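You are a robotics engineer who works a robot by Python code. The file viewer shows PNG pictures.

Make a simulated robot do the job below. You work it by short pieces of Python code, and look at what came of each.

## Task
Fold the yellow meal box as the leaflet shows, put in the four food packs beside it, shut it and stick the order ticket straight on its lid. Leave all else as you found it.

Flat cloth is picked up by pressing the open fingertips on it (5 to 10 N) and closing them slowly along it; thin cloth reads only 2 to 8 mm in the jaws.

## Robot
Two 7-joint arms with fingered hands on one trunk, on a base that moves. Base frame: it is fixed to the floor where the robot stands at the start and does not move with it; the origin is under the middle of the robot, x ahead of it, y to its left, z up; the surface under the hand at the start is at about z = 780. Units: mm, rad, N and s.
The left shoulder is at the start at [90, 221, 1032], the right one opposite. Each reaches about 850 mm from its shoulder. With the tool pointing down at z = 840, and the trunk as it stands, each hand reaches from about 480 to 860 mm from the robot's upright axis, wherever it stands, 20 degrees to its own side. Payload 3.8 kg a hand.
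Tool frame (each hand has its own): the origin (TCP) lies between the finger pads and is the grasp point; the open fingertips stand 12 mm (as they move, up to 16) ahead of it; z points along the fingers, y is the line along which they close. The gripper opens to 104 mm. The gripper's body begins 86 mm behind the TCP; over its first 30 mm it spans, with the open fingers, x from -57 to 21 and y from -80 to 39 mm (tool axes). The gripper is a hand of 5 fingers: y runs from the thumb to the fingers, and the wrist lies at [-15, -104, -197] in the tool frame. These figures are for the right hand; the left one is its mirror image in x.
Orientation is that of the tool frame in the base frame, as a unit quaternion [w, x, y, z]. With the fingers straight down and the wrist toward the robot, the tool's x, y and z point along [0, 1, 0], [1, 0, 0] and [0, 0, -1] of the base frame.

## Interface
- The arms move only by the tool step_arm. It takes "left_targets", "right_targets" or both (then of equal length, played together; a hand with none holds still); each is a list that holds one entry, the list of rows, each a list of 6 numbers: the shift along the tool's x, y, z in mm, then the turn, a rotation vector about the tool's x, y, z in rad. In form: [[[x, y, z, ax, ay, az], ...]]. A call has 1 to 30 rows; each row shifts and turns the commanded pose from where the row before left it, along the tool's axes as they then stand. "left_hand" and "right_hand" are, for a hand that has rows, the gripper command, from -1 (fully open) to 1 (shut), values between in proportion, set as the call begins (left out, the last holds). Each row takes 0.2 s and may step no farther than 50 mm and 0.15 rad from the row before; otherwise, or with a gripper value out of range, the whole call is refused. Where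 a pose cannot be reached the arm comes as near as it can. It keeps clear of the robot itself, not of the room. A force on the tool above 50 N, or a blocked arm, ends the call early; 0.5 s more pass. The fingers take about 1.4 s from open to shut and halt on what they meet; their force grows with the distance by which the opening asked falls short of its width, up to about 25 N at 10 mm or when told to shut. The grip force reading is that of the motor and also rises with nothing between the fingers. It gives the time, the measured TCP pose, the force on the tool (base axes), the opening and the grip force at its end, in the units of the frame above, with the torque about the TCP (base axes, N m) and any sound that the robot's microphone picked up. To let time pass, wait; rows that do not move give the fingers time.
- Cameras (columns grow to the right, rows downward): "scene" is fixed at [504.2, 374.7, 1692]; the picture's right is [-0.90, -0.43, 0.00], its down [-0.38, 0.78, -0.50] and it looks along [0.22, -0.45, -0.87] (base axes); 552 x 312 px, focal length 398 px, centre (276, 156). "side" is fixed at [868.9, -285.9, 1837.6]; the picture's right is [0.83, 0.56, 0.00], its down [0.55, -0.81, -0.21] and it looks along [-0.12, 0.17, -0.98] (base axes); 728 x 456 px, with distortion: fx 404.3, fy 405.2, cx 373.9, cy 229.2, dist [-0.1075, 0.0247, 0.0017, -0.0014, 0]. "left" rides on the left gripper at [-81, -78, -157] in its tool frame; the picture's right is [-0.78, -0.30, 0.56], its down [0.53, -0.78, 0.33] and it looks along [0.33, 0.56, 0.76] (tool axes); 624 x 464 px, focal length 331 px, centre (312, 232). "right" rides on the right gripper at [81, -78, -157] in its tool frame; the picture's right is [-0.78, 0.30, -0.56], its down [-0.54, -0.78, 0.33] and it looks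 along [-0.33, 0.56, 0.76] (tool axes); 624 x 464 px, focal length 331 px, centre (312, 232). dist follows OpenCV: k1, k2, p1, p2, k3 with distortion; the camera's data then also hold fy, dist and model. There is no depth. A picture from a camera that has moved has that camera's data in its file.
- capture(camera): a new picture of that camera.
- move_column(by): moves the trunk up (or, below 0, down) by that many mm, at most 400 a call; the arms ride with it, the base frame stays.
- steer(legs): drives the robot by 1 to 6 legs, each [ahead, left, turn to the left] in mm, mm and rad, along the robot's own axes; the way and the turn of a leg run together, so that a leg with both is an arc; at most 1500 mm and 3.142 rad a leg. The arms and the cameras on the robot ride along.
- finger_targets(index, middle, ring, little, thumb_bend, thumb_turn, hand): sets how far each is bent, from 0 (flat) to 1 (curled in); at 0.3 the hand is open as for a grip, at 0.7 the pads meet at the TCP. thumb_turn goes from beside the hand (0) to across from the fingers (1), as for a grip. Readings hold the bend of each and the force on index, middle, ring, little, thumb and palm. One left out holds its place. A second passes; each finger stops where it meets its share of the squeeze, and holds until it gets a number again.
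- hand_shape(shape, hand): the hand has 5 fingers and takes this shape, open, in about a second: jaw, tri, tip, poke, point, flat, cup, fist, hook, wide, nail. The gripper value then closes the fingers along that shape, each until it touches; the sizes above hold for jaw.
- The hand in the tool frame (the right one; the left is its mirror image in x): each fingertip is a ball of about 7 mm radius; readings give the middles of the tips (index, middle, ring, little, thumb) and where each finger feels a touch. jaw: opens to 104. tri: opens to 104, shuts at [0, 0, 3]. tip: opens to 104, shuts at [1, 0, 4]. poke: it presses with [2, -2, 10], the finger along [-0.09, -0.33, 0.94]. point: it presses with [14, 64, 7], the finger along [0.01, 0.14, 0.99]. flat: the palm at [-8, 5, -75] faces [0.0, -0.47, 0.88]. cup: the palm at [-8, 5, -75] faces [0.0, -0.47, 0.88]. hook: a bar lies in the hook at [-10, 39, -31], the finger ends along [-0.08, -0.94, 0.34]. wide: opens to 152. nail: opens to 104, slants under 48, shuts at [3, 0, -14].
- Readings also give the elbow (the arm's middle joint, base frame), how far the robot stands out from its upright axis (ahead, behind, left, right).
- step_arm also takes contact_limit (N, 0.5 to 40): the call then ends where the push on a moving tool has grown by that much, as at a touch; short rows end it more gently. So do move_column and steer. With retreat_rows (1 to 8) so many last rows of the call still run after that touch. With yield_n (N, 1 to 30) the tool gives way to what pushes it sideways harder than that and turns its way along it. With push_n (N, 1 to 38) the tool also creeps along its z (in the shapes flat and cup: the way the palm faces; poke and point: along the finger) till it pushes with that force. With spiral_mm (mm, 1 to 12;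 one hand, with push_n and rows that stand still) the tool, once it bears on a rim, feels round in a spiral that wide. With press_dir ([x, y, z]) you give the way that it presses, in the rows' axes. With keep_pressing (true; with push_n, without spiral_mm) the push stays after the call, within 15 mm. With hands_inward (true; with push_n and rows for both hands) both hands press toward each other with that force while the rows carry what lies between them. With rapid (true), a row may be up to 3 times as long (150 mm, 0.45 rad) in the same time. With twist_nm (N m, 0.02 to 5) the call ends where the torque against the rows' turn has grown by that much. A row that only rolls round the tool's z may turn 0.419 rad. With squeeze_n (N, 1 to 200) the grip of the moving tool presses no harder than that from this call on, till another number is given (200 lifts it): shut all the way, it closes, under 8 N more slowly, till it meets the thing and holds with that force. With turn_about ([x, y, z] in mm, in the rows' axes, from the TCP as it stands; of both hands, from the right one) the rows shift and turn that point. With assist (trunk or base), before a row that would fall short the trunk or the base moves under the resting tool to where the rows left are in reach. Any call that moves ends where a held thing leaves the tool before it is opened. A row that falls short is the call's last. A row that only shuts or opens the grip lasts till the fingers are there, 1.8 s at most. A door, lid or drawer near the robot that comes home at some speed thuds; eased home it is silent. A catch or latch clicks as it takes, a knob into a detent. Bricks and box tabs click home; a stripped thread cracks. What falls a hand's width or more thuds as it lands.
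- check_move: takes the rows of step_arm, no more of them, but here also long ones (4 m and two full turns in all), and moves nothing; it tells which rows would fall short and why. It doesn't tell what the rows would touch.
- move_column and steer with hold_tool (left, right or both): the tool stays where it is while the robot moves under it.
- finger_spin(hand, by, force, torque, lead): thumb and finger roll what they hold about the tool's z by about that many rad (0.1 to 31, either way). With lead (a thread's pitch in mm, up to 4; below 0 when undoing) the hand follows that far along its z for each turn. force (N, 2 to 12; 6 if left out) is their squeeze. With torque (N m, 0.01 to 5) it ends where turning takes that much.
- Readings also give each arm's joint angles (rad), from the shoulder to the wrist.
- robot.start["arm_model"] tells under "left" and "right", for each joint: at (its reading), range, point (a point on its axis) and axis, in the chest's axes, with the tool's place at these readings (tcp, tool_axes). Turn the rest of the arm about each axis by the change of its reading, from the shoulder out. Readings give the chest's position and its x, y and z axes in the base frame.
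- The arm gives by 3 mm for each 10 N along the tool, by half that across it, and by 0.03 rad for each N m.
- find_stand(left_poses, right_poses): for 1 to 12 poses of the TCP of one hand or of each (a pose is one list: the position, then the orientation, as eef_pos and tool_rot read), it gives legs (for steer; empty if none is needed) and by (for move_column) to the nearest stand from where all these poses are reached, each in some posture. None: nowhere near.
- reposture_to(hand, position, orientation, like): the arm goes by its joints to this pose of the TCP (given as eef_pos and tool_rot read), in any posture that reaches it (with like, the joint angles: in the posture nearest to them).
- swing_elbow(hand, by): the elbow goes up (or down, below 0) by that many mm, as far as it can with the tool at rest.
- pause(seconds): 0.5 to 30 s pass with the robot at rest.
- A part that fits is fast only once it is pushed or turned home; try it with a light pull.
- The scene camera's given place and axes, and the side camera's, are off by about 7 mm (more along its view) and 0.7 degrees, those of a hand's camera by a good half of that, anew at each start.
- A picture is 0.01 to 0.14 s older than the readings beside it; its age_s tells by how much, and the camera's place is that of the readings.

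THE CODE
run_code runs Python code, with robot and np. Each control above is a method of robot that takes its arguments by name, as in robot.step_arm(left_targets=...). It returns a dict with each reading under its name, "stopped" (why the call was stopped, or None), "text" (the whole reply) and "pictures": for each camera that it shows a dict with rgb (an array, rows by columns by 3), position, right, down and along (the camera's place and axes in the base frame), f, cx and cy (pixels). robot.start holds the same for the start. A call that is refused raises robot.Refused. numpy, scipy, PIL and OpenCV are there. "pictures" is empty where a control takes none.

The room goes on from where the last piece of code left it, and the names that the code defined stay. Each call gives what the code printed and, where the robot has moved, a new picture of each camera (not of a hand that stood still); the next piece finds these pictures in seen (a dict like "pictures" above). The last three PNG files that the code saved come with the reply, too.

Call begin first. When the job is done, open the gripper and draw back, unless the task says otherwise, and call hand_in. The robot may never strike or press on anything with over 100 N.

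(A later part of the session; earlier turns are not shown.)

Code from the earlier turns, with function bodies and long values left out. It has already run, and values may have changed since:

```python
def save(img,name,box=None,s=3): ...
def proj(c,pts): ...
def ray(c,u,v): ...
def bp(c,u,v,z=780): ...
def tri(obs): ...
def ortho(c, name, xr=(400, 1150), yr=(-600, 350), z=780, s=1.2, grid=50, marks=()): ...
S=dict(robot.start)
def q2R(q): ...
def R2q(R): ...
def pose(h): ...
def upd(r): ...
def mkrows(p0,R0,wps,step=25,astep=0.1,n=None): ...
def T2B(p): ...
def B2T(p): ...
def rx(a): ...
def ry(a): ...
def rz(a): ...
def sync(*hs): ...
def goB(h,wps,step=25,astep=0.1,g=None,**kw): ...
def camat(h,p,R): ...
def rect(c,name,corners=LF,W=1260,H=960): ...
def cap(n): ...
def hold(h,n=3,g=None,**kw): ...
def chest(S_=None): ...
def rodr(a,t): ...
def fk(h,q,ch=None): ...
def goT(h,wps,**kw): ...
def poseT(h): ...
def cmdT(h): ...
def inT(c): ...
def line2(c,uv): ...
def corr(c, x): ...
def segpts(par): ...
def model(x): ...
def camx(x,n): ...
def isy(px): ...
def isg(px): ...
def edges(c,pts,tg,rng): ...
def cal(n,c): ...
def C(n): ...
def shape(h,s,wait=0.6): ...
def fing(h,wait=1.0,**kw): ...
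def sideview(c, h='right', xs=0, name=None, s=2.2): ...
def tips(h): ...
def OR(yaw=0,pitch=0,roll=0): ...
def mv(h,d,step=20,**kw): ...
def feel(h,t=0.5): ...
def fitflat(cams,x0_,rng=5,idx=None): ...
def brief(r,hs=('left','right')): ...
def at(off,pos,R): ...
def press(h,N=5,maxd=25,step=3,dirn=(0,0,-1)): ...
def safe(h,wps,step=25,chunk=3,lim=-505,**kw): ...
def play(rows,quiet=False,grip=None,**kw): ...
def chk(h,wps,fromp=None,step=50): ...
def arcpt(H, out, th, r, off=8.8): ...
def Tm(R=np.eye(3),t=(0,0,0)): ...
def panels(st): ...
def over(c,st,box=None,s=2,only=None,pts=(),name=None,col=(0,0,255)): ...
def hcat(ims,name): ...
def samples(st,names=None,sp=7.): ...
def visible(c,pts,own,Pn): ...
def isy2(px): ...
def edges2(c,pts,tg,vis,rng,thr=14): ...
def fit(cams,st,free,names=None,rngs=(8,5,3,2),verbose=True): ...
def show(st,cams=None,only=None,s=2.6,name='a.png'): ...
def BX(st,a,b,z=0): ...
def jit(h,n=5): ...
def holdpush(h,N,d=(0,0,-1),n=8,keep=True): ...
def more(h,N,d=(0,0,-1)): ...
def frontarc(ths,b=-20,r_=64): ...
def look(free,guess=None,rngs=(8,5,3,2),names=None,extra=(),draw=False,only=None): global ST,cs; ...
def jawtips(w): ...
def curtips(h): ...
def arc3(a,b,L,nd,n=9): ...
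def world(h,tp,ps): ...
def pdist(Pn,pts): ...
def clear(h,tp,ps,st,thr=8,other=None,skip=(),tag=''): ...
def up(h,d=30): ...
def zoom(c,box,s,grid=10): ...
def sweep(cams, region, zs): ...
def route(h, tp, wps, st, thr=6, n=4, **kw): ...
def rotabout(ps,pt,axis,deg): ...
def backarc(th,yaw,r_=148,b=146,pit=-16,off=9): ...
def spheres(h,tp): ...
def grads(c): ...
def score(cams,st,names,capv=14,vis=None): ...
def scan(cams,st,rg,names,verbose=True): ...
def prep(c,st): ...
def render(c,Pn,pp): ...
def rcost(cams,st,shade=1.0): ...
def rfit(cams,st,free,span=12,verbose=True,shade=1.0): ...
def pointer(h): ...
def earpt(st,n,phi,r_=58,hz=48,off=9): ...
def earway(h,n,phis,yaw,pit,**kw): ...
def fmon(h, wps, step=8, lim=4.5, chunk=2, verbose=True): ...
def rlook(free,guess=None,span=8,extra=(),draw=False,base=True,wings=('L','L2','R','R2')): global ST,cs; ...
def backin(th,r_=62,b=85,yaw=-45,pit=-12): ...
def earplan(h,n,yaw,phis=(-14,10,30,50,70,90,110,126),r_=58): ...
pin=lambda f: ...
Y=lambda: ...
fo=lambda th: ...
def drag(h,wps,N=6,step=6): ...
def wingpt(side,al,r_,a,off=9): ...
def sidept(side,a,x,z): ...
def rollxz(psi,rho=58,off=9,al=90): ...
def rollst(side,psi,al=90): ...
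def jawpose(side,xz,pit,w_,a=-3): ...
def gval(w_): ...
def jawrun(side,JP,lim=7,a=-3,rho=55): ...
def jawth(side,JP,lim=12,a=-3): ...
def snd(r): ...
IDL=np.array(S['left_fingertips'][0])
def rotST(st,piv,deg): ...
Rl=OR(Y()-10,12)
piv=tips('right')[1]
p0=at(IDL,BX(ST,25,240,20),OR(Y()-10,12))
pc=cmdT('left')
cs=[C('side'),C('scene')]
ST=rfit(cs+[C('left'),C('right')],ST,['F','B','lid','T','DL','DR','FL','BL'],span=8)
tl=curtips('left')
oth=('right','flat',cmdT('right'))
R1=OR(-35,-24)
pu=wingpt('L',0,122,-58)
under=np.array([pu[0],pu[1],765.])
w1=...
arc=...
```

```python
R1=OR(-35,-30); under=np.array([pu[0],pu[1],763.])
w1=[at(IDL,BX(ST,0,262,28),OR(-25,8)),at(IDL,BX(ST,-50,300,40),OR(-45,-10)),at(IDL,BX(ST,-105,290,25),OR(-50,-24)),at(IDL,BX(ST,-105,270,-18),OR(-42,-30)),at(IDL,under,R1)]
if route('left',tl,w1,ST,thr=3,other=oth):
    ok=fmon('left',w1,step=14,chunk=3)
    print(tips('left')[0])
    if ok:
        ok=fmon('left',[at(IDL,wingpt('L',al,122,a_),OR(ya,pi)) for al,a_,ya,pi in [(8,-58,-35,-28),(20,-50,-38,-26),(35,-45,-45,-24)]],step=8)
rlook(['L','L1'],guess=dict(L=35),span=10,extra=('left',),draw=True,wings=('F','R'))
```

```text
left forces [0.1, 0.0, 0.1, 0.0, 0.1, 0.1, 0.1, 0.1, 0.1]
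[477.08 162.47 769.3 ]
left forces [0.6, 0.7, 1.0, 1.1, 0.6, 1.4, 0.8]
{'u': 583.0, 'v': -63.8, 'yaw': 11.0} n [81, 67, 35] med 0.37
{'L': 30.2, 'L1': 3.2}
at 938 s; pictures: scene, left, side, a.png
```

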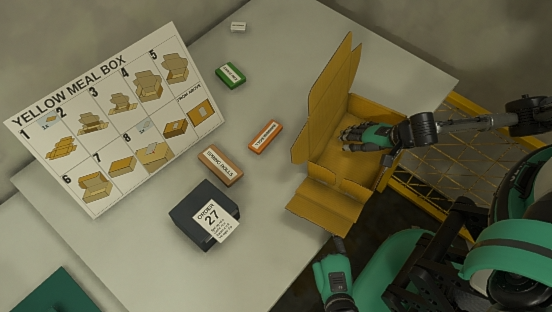

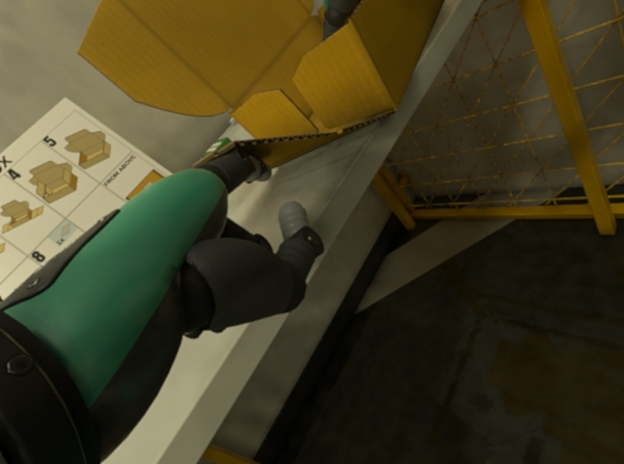

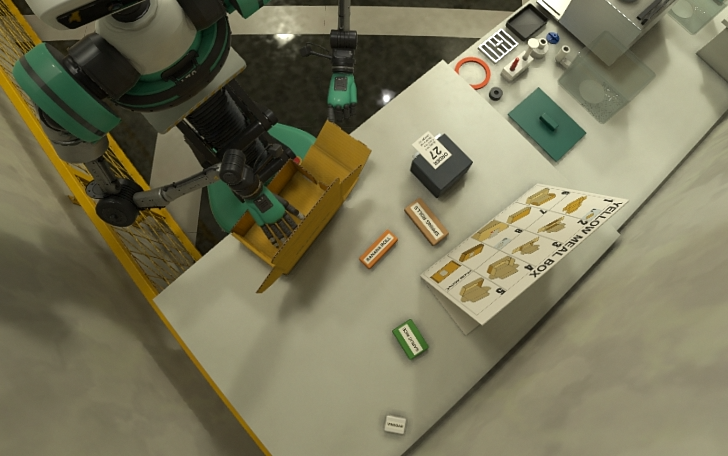

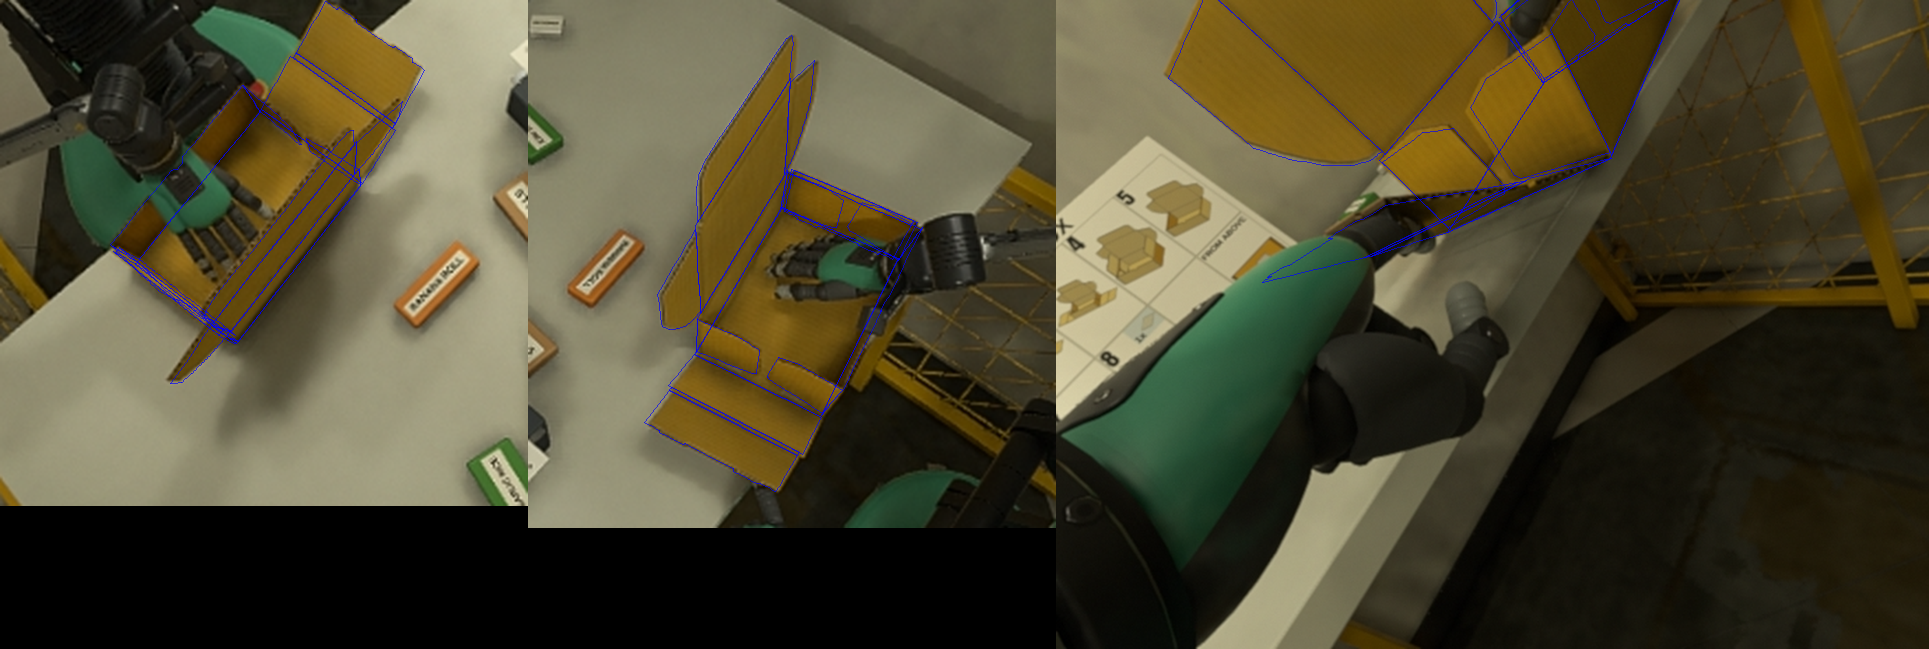

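```python
ok=fmon('left',[at(IDL,wingpt('L',al,122,a_),OR(ya,pi)) for al,a_,ya,pi in [(50,-40,-55,-22),(62,-35,-60,-20),(75,-30,-62,-20),(92,-30,-62,-20)]],step=8)
rlook(['L','L1'],guess=dict(L=86,L1=8),span=10,extra=('left','right'),draw=True,wings=('F','R'))
```

```text
left forces [0.7, 0.7, 0.9, 0.8, 0.9, 0.7, 0.8, 0.8, 0.9]
{'u': 583.1, 'v': -64.4, 'yaw': 10.8} n [76, 69, 72, 51] med 0.44
{'L': 91.5, 'L1': 4.1}
at 948 s; pictures: scene, left, side
```

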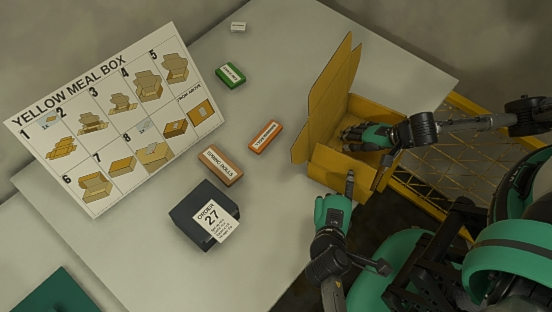

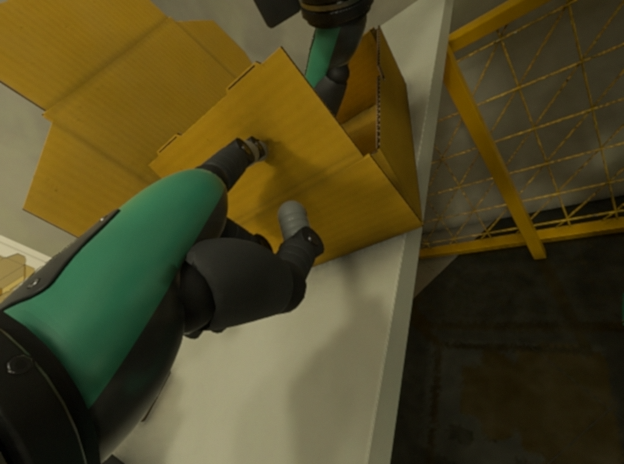

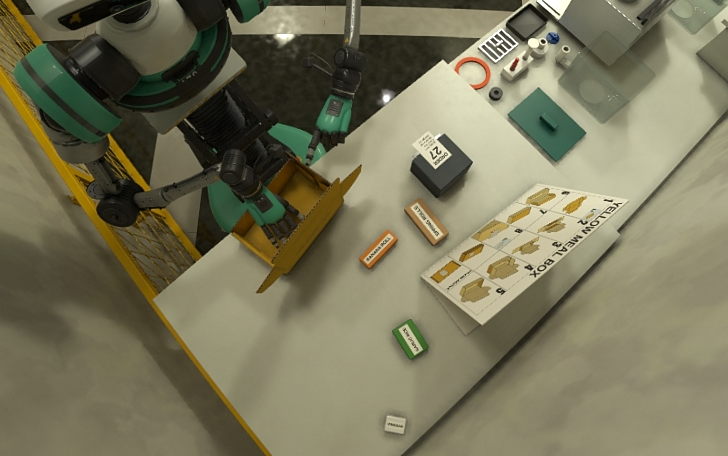

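```python
goT('left',[at(IDL,wingpt('L',70,122,-30),OR(-62,-20)),at(IDL,BX(ST,-30,290,115),OR(-68,-30))],step=12)
shape('left','jaw',0.6); hold('left',3,g=-1,quiet=True)
rlook(['L','L1'],guess=dict(L=65,L1=0),span=10,extra=('left','right'),draw=True,wings=('F','R'))
JP=[(75,75,-52,104),(90,90,-54,104),(90,115,-52,104),(90,140,-47,104),(90,155,-42,90),(90,168,-36,76),(90,180,-30,65),(90,200,-17,57),(90,220,-6,48),(90,240,3,35),(90,258,5,22),(90,270,5,10)]
oth=('right','flat',cmdT('right'))
def jt(w_): return jawtips(w_)
ps0,th=jawpose('L',rollxz(58,55,8.5,58),-46,104); clear('left',jawtips(104),ps0,ST,thr=10,other=oth,tag=f'start {th}')
W=[ps0]
for al,ps,pit,w_ in JP:
    pz,th=jawpose('L',rollxz(ps,55,8.5,al),pit,w_); W.append(pz)
    clear('left',jawtips(w_),pz,dict(ST,**rollst('L',ps,al)),thr=10,other=oth,tag=f'{ps} {th}')
print(chk('left',W))
```

```text
L T[485.8 285.  828.5] F[ 0.5 -0.1 -0.1] ff[0.0, 0.0, 0.0, 0.0, 0.1, 0.0] err[2.2 0.1 0.9] ae0.2 elb[ 205.  486. 1184.] 
{'u': 582.0, 'v': -64.5, 'yaw': 11.2} n [81, 69, 71, 47] med 0.28
{'L': 57.2, 'L1': -3.1}
start (np.float64(165.9), np.float64(31.0)) l reach 435 L2:m7:-7
75 (np.float64(119.2), np.float64(41.7)) l reach 430 L2:m8:0
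90 (np.float64(79.6), np.float64(46.2)) l reach 424 L2:m8:0
115 (np.float64(57.2), np.float64(47.0)) l reach 416 L2:m8:0
140 (np.float64(42.3), np.float64(41.7)) l reach 408 L2:m8:0
155 (np.float64(28.6), np.float64(47.1)) l reach 399 L2:m8:1
168 (np.float64(17.6), np.float64(52.2)) l reach 390 L:t9:9 L2:m8:0
180 (np.float64(9.6), np.float64(54.0)) l reach 383 L:t9:1 L2:m8:1
200 (np.float64(8.4), np.float64(52.7)) l reach 375 FL:t9:9 L:t9:0 L2:m8:1
220 (np.float64(8.3), np.float64(48.0)) l reach 375 FL:t9:9 L:t9:0 L2:m8:0
240 (np.float64(7.7), np.float64(41.3)) l reach 381 FL:t9:8 L:t9:-1 L2:m8:0
258 (np.float64(9.5), np.float64(32.1)) l reach 383 L:t9:1 L2:i8:0
270 (np.float64(8.8), np.float64(27.2)) l reach 383 FL:i8:-0 BL:r8:1 L:t9:1 L2:i8:0
True
at 954 s; pictures: scene, left, side
```

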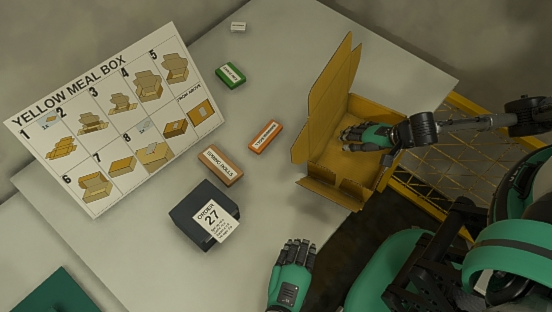

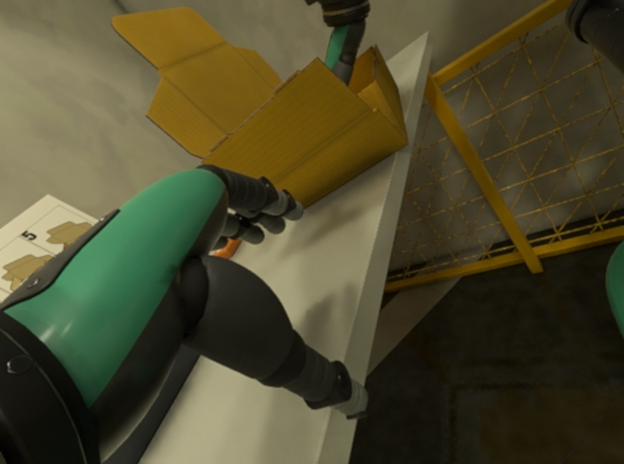

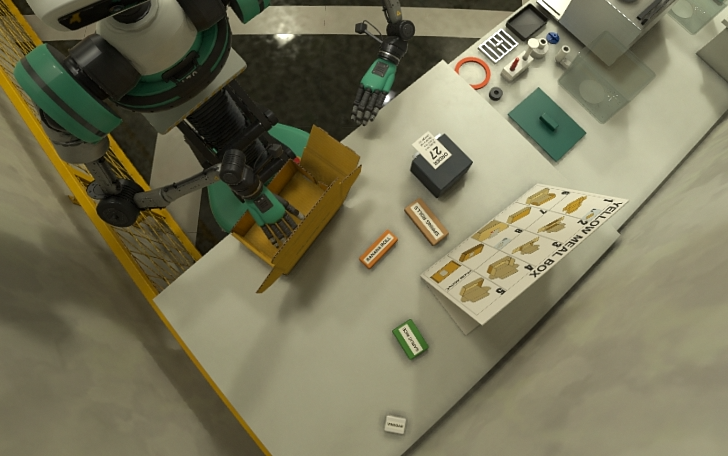

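```python
ps0,th=jawpose('L',rollxz(52,55,14,55),-39,104); print(th)
clear('left',jawtips(104),ps0,ST,thr=10,other=oth)
if route('left',jawtips(104),[ps0],ST,thr=4,other=oth):
    goT('left',[ps0],step=10)
    ok=jawrun('L',[(65,65,-47,104),(75,75,-52,104),(90,90,-54,104),(90,115,-52,104),(90,140,-47,104),(90,155,-42,90),(90,168,-36,76)])
rlook(['L','L1'],guess=dict(rollst('L',170)),span=8,extra=('left','right'),draw=True,wings=('F','R'))
```

```text
(np.float64(188.2), np.float64(31.7))
 l reach 426 L2:m6:7
L T[517.7 194.8 853.2] F[-0.2  0.9  0.5] ff[0.0, 0.0, 0.0, 0.1, 0.1, 0.1] err[1.4 0.2 1.2] ae0.1 elb[ 223.  478. 1113.] 
65 w 100.7 ff [0.0, 0.3, 0.1, 0.1, 0.1, 0.0] F [-0.4  1.   0.5] mid 66.0 126.0 th 149.0 41.0 elb -354.0 []
75 w 100.9 ff [0.0, 0.3, 0.0, 0.1, 0.0, 0.1] F [-0.3 -0.3 -0.6] mid 43.0 133.0 th 118.0 41.0 elb -354.0 []
90 w 100.4 ff [0.0, 0.5, 0.0, 0.1, 0.0, 0.0] F [ 0.5  1.4 -0.5] mid 7.0 143.0 th 79.0 47.0 elb -354.0 []
115 w 101.4 ff [0.0, 1.6, 0.0, 0.1, 0.0, 0.0] F [ 0.7  2.  -0.4] mid -14.0 141.0 th 59.0 48.0 elb -354.0 []
140 w 101.4 ff [0.0, 2.1, 0.0, 0.0, 0.1, 0.0] F [-0.6  2.6 -0.1] mid -39.0 133.0 th 43.0 45.0 elb -354.0 []
155 w 93.9 ff [1.1, 0.9, 0.0, 0.0, 0.0, 0.0] F [0.6 1.3 1.8] mid -51.0 118.0 th 24.0 49.0 elb -354.0 []
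168 w 42.4 ff [3.2, 0.0, 0.0, 0.1, 4.8, 0.0] F [-1.8  3.6  0.2] mid -42.0 96.0 th 1.0 66.0 elb -354.0 []
{'u': 583.1, 'v': -70.6, 'yaw': 12.0} n [65, 66, 66, 52] med 0.55
{'L': 90.9, 'L1': 40.3}
at 965 s; pictures: scene, left, side
```

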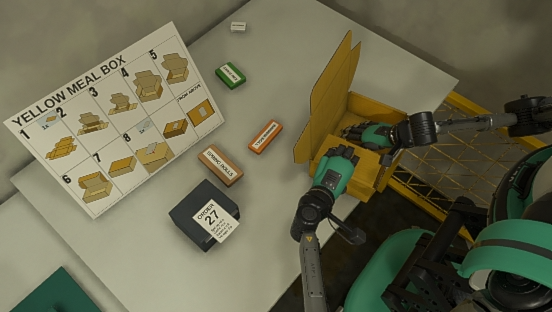

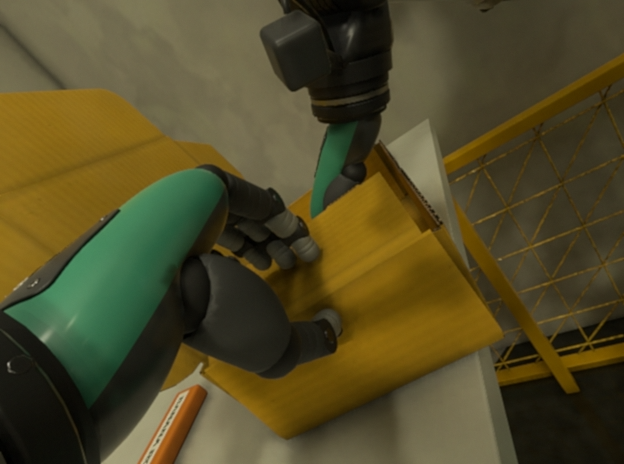

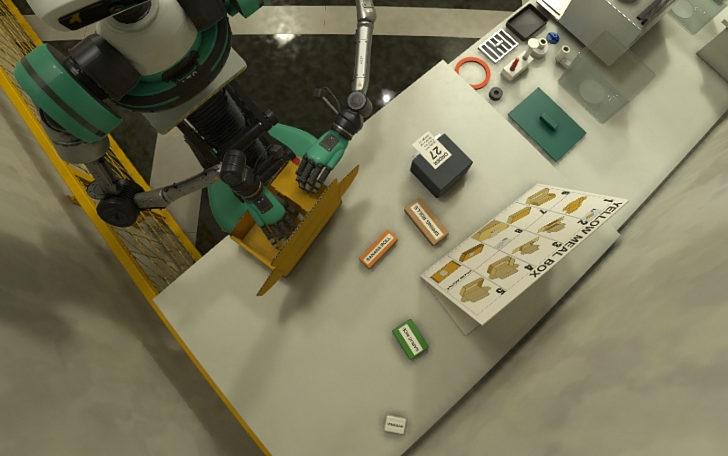

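```python
r=hold('left',5,g=gval(80),squeeze_n=200,quiet=True)
print(r['left_width'],r['left_finger forces'])
r=hold('left',3,quiet=True)
print(r['left_width'],r['left_finger forces'])
rlook(['L','L1'],guess=dict(rollst('L',165)),span=8,extra=('left','right'),wings=('F','R'))
show(ST,cs,s=2.2)
print((tips('right')-BX(ST,0,0))@rz(Y()),S['right_finger forces'])
```

```text
80.8 [0.1, 1.5, 0.0, 0.0, 0.0, 0.1]
80.6 [0.0, 1.6, 0.1, 0.0, 0.1, 0.0]
{'u': 584.1, 'v': -70.0, 'yaw': 12.1} n [69, 65, 68, 45] med 0.44
{'L': 90.9, 'L1': 31.8}
[[ 49.08 -16.08  12.61]
 [ 50.75 -41.24   6.16]
 [ 37.63 -59.23  11.41]
 [ 11.83 -75.84  26.91]
 [ 23.39  21.05  39.25]] [0.0, 16.8, 0.0, 0.0, 0.0, 0.0]
at 968 s; pictures: scene, left, side
```

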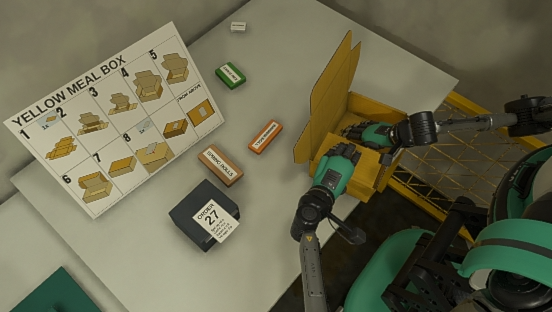

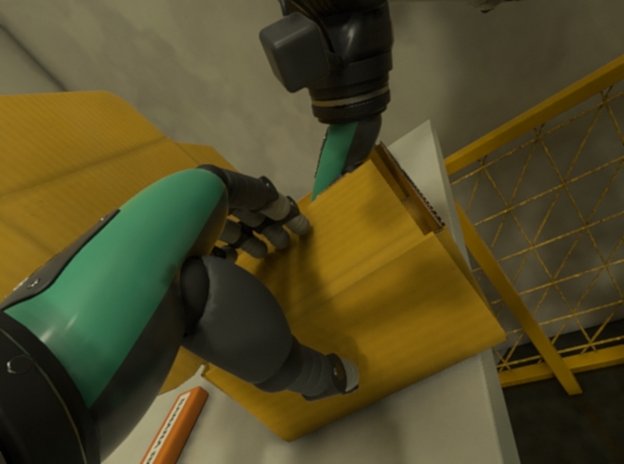

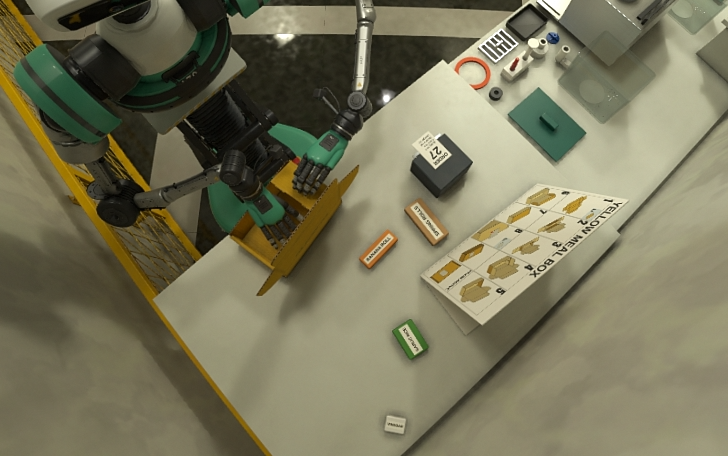

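```python
for ps in (170,185,200,215,230): clear('right','flat',poseT('right'),dict(ST,**rollst('L',ps)),thr=20,tag=ps,skip=('base','table'))
ok=jawrun('L',[(90,168,-36,76),(90,180,-30,65),(90,200,-17,57),(90,220,-6,49)])
rlook(['L','L1'],guess=dict(rollst('L',222)),span=8,extra=('left','right'),wings=('F','R'))
show(ST,cs,s=2.2)
```

```text
170 r reach 352 L2:t1:-2
185 r reach 352 L2:t3:-8
200 r reach 352 L2:t5:3
215 r reach 352 L2:t6:19
230 r reach 352 
168 w 69.3 ff [1.0, 0.3, 0.0, 0.0, 0.9, 0.0] F [0.1 0.8 0.9] mid -57.0 104.0 th 8.0 57.0 elb -354.0 []
180 w 63.3 ff [0.4, 1.0, 0.0, 0.0, 0.4, 0.0] F [-0.7  0.7  1.7] mid -61.0 95.0 th 8.0 56.0 elb -354.0 []
200 w 53.7 ff [1.2, 2.5, 0.0, 0.0, 3.3, 0.0] F [-1.3  4.   5.6] mid -59.0 75.0 th 8.0 55.0 elb -354.0 []
220 w 50.5 ff [2.5, 0.2, 0.1, 0.0, 2.7, 0.1] F [-1.3  0.9  4.5] mid -56.0 60.0 th 8.0 52.0 elb -354.0 []
{'u': 583.7, 'v': -70.3, 'yaw': 12.1} n [70, 58, 56, 57] med 0.39
{'L': 90.9, 'L1': 71.6}
at 973 s; pictures: scene, left, side
```

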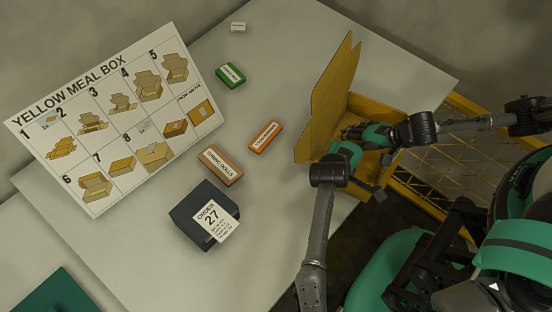

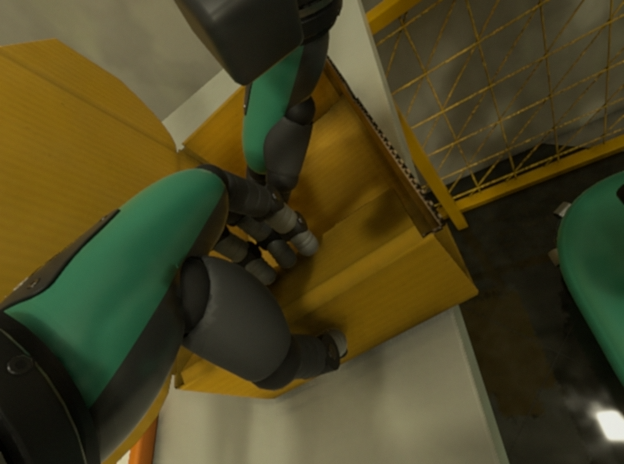

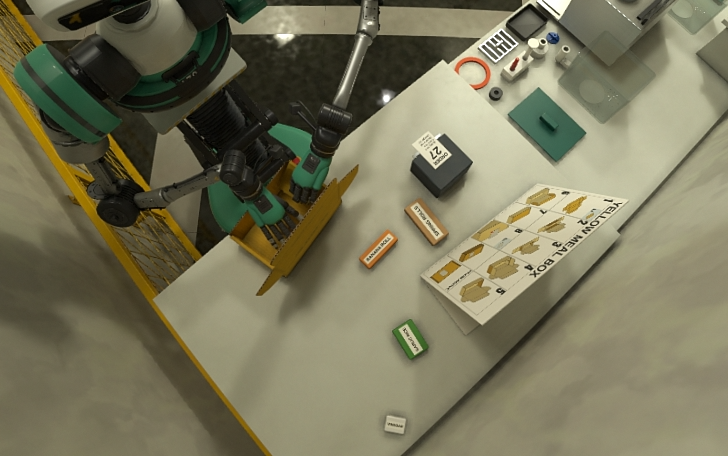

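```python
oth=('right','flat',poseT('right'))
for x,z,pit,w_ in [(9,39,3,35),(9.5,28,5,11)]:
    clear('left',jawtips(w_),at(jawtips(w_)[4]*[-1,1,1],sidept('L',-15,x,z),OR(Y()-90,pit)),dict(ST,**rollst('L',255)),thr=25,other=oth,skip=('L','L1','L2','FL','BL','base','table'))
ok=jawth('L',[(9,42,0,40),(9,36,3,33),(9,32,4,27),(9,30,5,21),(9,28,5,16),(9.5,28,5,11)],a=-15,lim=16)
cs=[C('side'),C('scene'),C('right'),C('left')]
ST.update(rollst('L',268))
show(ST,cs[2:],s=2.2)
```

```text
l reach 382 other:m4:6
 l reach 383 other:m3:20
40 w 40.2 ff [0.2, 0.1, 1.1, 0.0, 1.2, 0.0] F [0.7 0.1 3.5] tips [(-18, -47, 44), (-2, -46, 43), (16, -42, 47), (30, -45, 59), (-11, 9, 44)] []
33 w 33.5 ff [0.6, 0.0, 0.8, 0.0, 1.5, 0.1] F [1.1 1.1 1.6] tips [(-20, -37, 35), (-2, -39, 36), (15, -35, 39), (30, -36, 51), (-13, 11, 39)] []
27 w 28.2 ff [1.1, 0.0, 0.6, 0.0, 3.2, 0.0] F [-0.9  1.4  1.7] tips [(-22, -32, 31), (-4, -33, 31), (13, -31, 34), (28, -32, 45), (-15, 9, 33)] []
21 w 24.3 ff [2.6, 0.3, 0.8, 0.1, 5.4, 0.0] F [-0.6  2.1  2.7] tips [(-20, -26, 28), (-3, -27, 28), (13, -25, 31), (30, -28, 43), (-15, 8, 32)] []
16 w 21.1 ff [5.5, 2.4, 0.7, 0.0, 9.1, 0.0] F [0.2 0.6 5.7] tips [(-20, -22, 27), (-3, -24, 27), (14, -22, 30), (29, -23, 43), (-14, 9, 31)] []
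11 w 16.2 ff [5.5, 1.8, 0.3, 0.0, 10.1, 0.0] F [-0.5  2.4  4.1] tips [(-20, -15, 29), (-3, -16, 29), (13, -16, 32), (29, -18, 43), (-13, 8, 31)] []
at 984 s; pictures: scene, left, side, a.png
```

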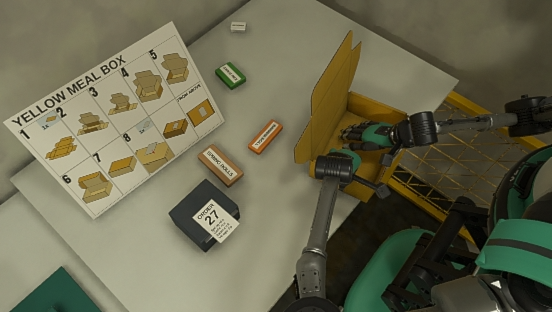

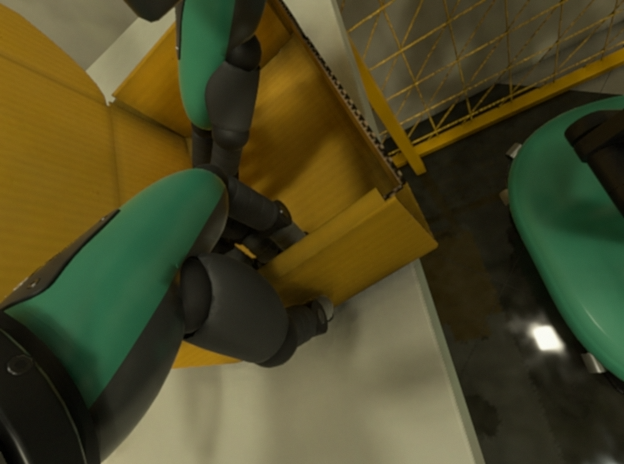

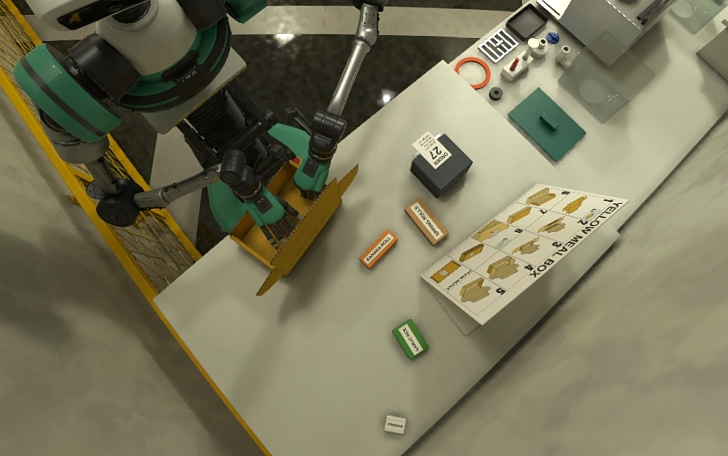

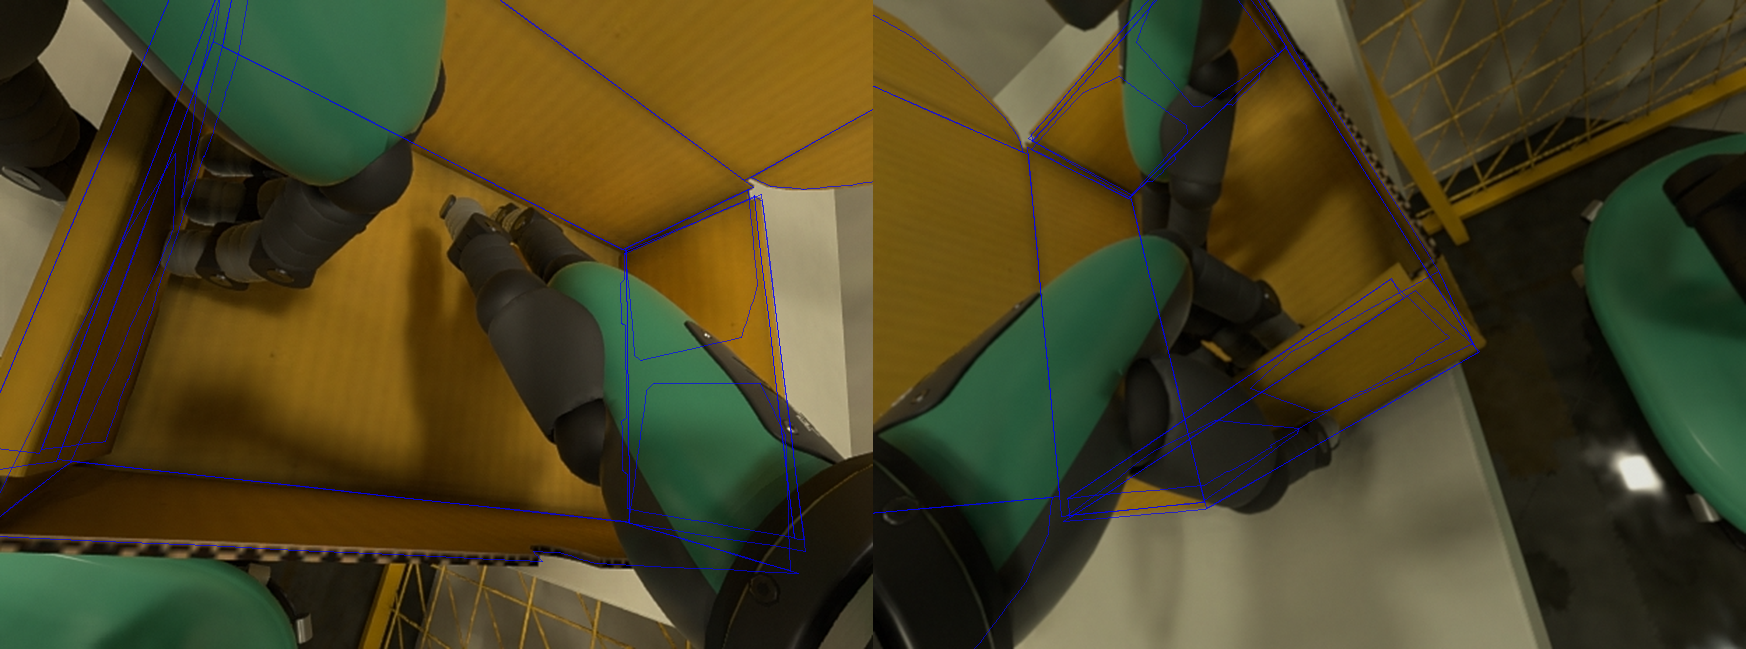

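```python
ok=jawth('L',[(9.5,28,5,7)],a=-15,lim=22)
cs=[C('right'),C('left')]
show(ST,cs,s=2.2)
```

```text
7 w 12.2 ff [3.0, 1.1, 0.0, 0.0, 6.0, 0.0] F [-1.2  1.6  1.3] tips [(-19, -13, 28), (-2, -12, 30), (14, -13, 31), (29, -14, 44), (-13, 9, 31)] []
at 986 s; pictures: scene, left, side, a.png
```

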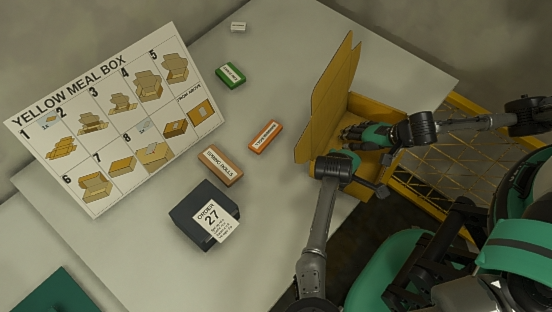

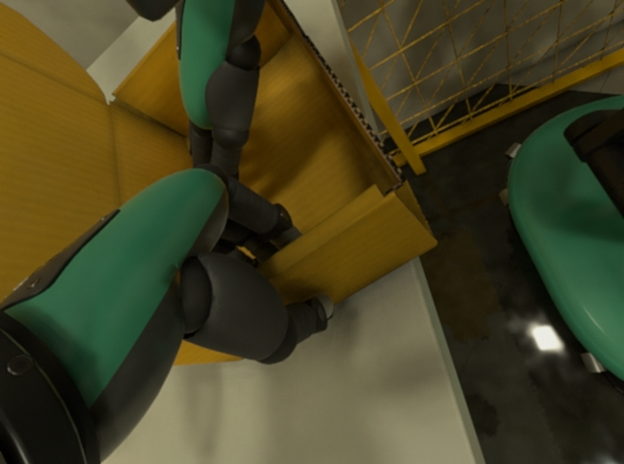

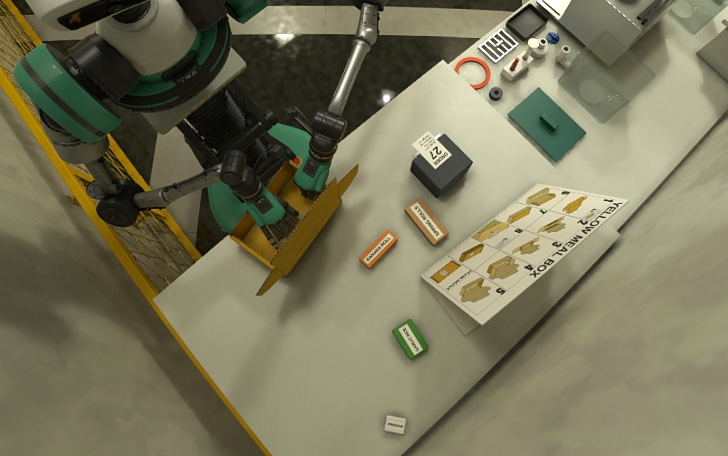

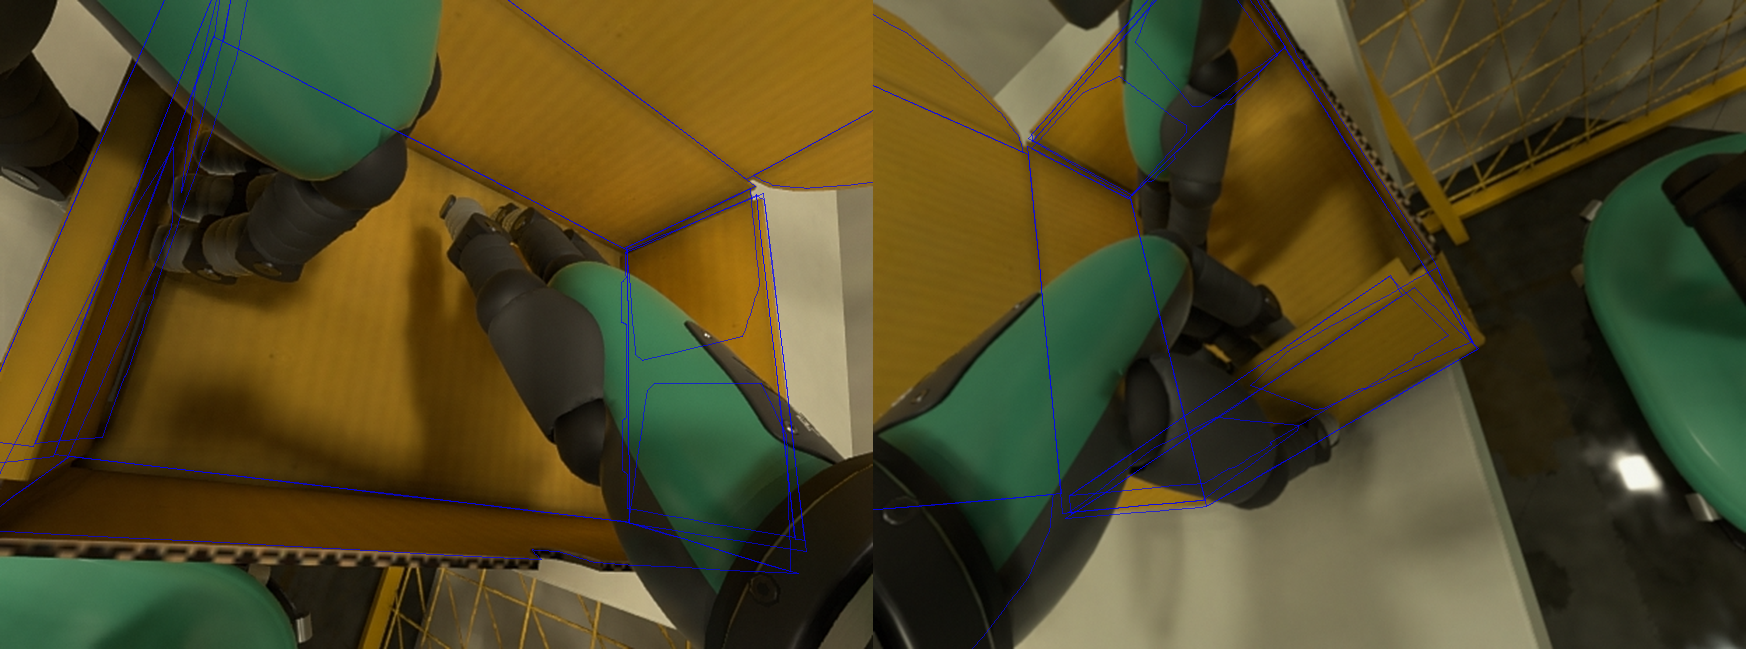

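```python
def br(c,g=1.8):
    c=dict(c); c['rgb']=np.clip((c['rgb'].astype(float)/255)**0.7*255*1.1,0,255); return c
hcat([zoom(br(cs[0]),(0,100,200,400),4),zoom(br(cs[1]),(300,120,460,300),5)],'a.png')
```

```text
at 986 s; pictures: a.png
```

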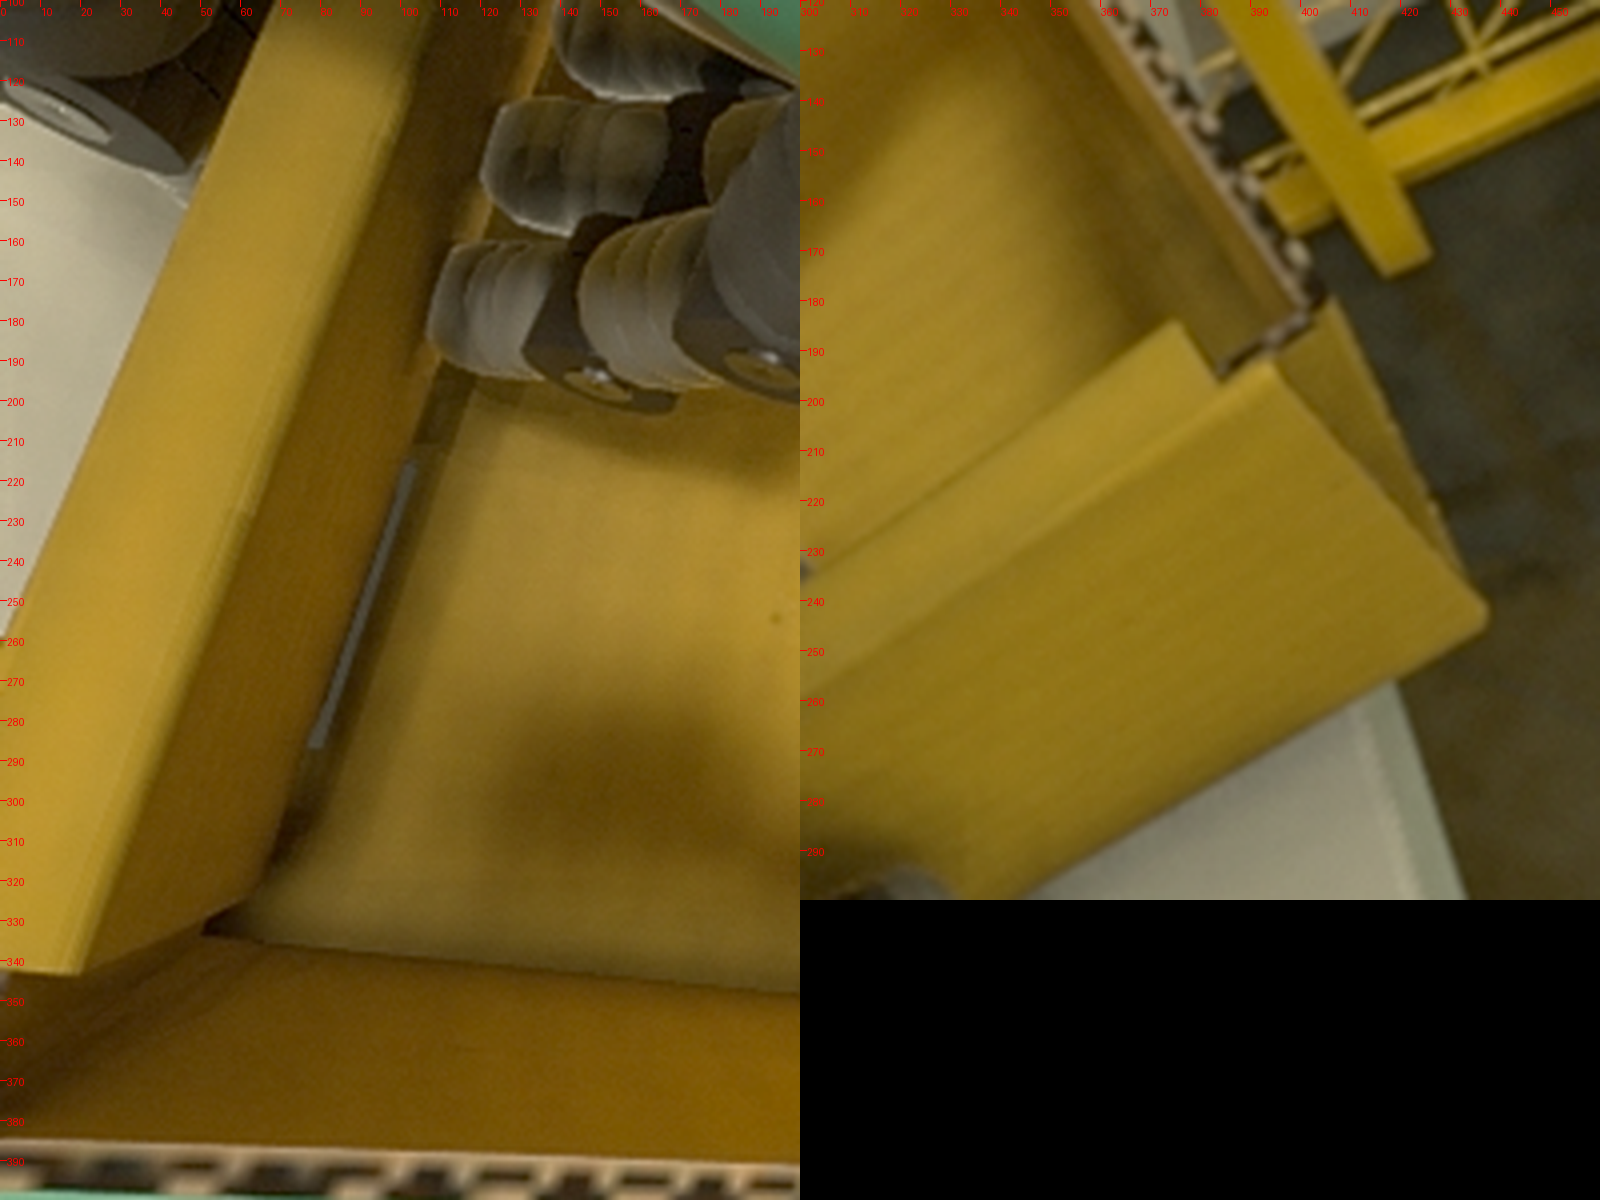

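```python
for z in (26,24,22):
    ok=jawth('L',[(9.5,z,5,7)],a=-15,lim=22)
cs=[C('right'),C('left')]
hcat([zoom(br(cs[0]),(0,100,200,400),3),zoom(br(cs[1]),(300,120,460,300),5)],'a.png')
```

```text
7 w 9.6 ff [2.8, 0.9, 0.4, 0.0, 6.1, 0.0] F [-1.6  2.6  5.1] tips [(-19, -14, 26), (-2, -13, 27), (14, -14, 30), (29, -15, 41), (-12, 7, 28)] []
7 w 10.7 ff [2.7, 0.9, 1.0, 0.0, 7.4, 0.0] F [-1.6  2.3  5.1] tips [(-19, -15, 25), (-1, -14, 26), (16, -14, 28), (29, -15, 40), (-13, 7, 28)] ['heard: click, clicktime: 988.3']
7 w 10.7 ff [3.0, 1.0, 1.2, 0.0, 7.3, 0.0] F [-0.2  2.   8.1] tips [(-19, -13, 24), (-1, -12, 25), (14, -12, 27), (29, -14, 39), (-13, 8, 27)] []
at 990 s; pictures: scene, left, side, a.png
```

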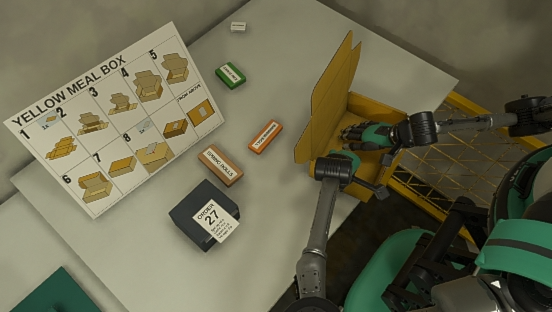

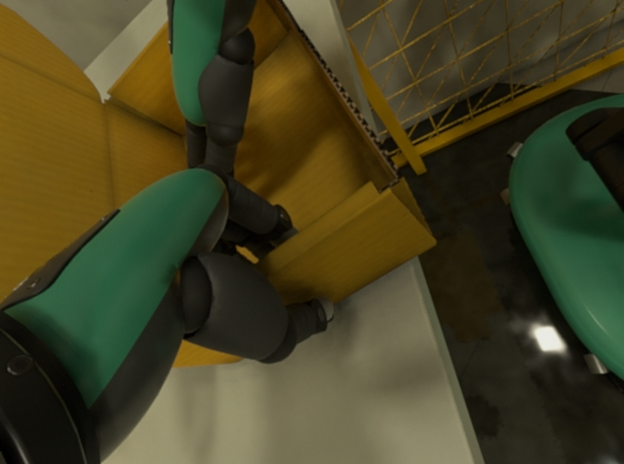

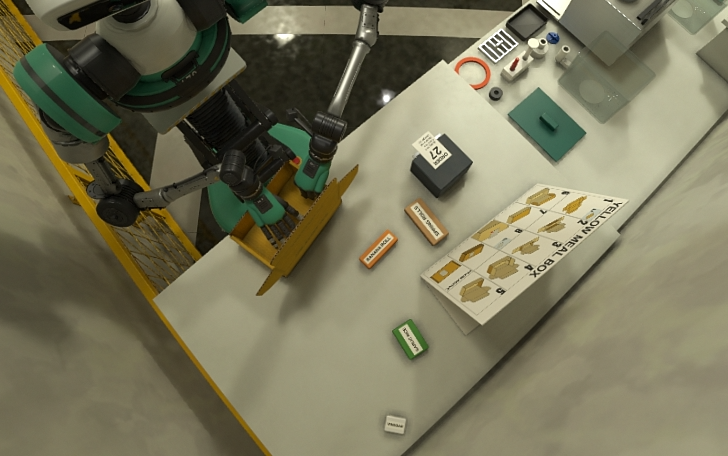

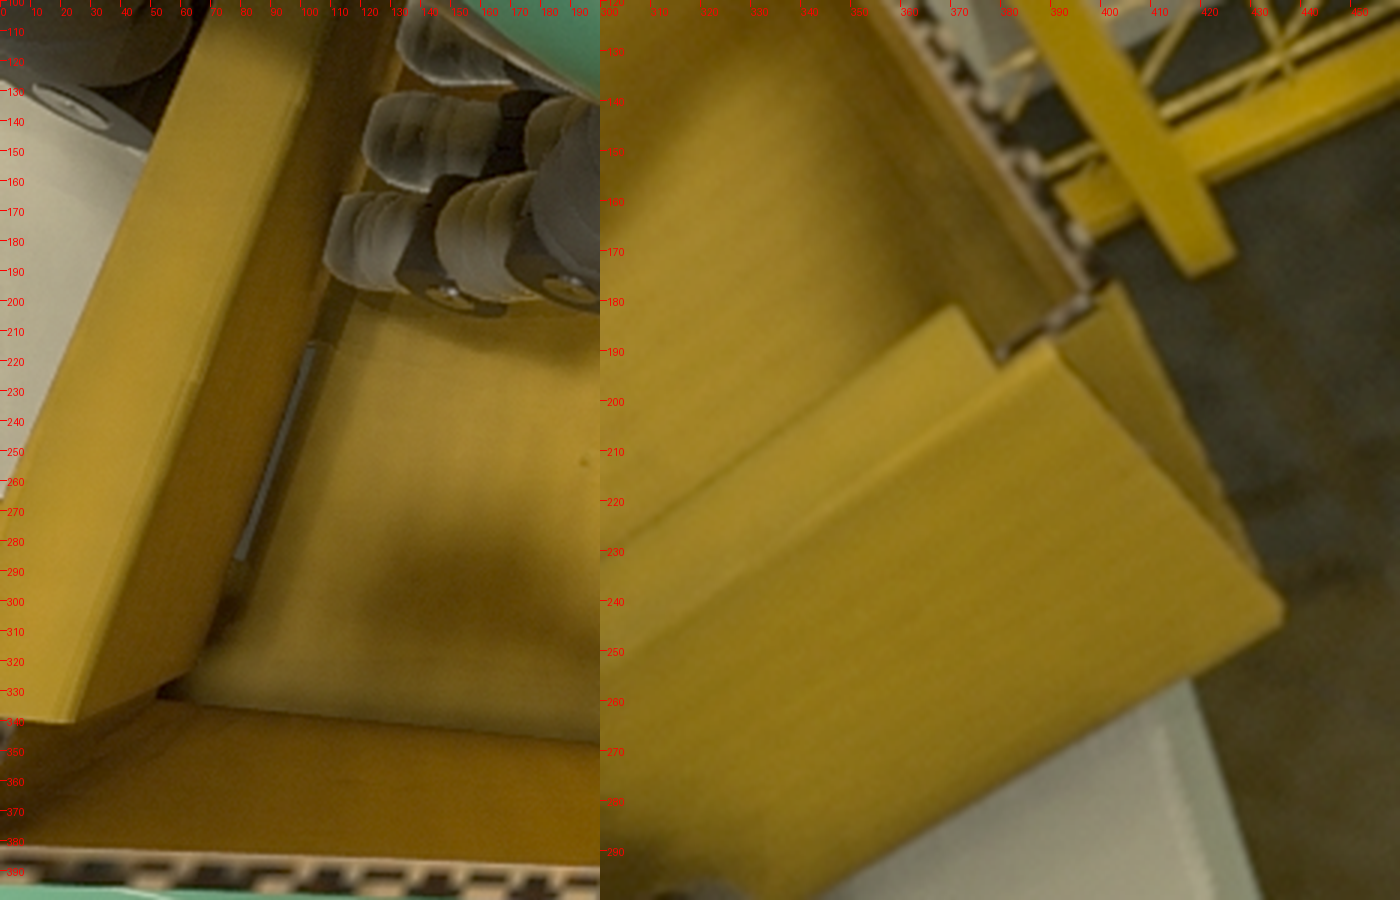

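```python
r=hold('left',4,g=gval(14),quiet=True); print(snd(r),r['left_finger forces'],r['left_width'])
r=hold('left',4,g=gval(22),quiet=True); print(snd(r),r['left_finger forces'],r['left_width'])
r=hold('left',4,g=gval(36),quiet=True); print(snd(r),r['left_finger forces'],r['left_width'])
cs=[C('right'),C('left')]
hcat([zoom(br(cs[0]),(0,100,200,400),3),zoom(br(cs[1]),(300,120,460,300),5)],'a.png')
```

```text
[] [0.4, 0.1, 0.0, 0.1, 0.2, 0.0] 14.4
[] [0.0, 0.0, 0.1, 0.0, 0.0, 0.0] 20.4
[] [0.1, 0.1, 0.1, 0.0, 0.0, 0.1] 33.7
at 994 s; pictures: scene, left, side, a.png
```

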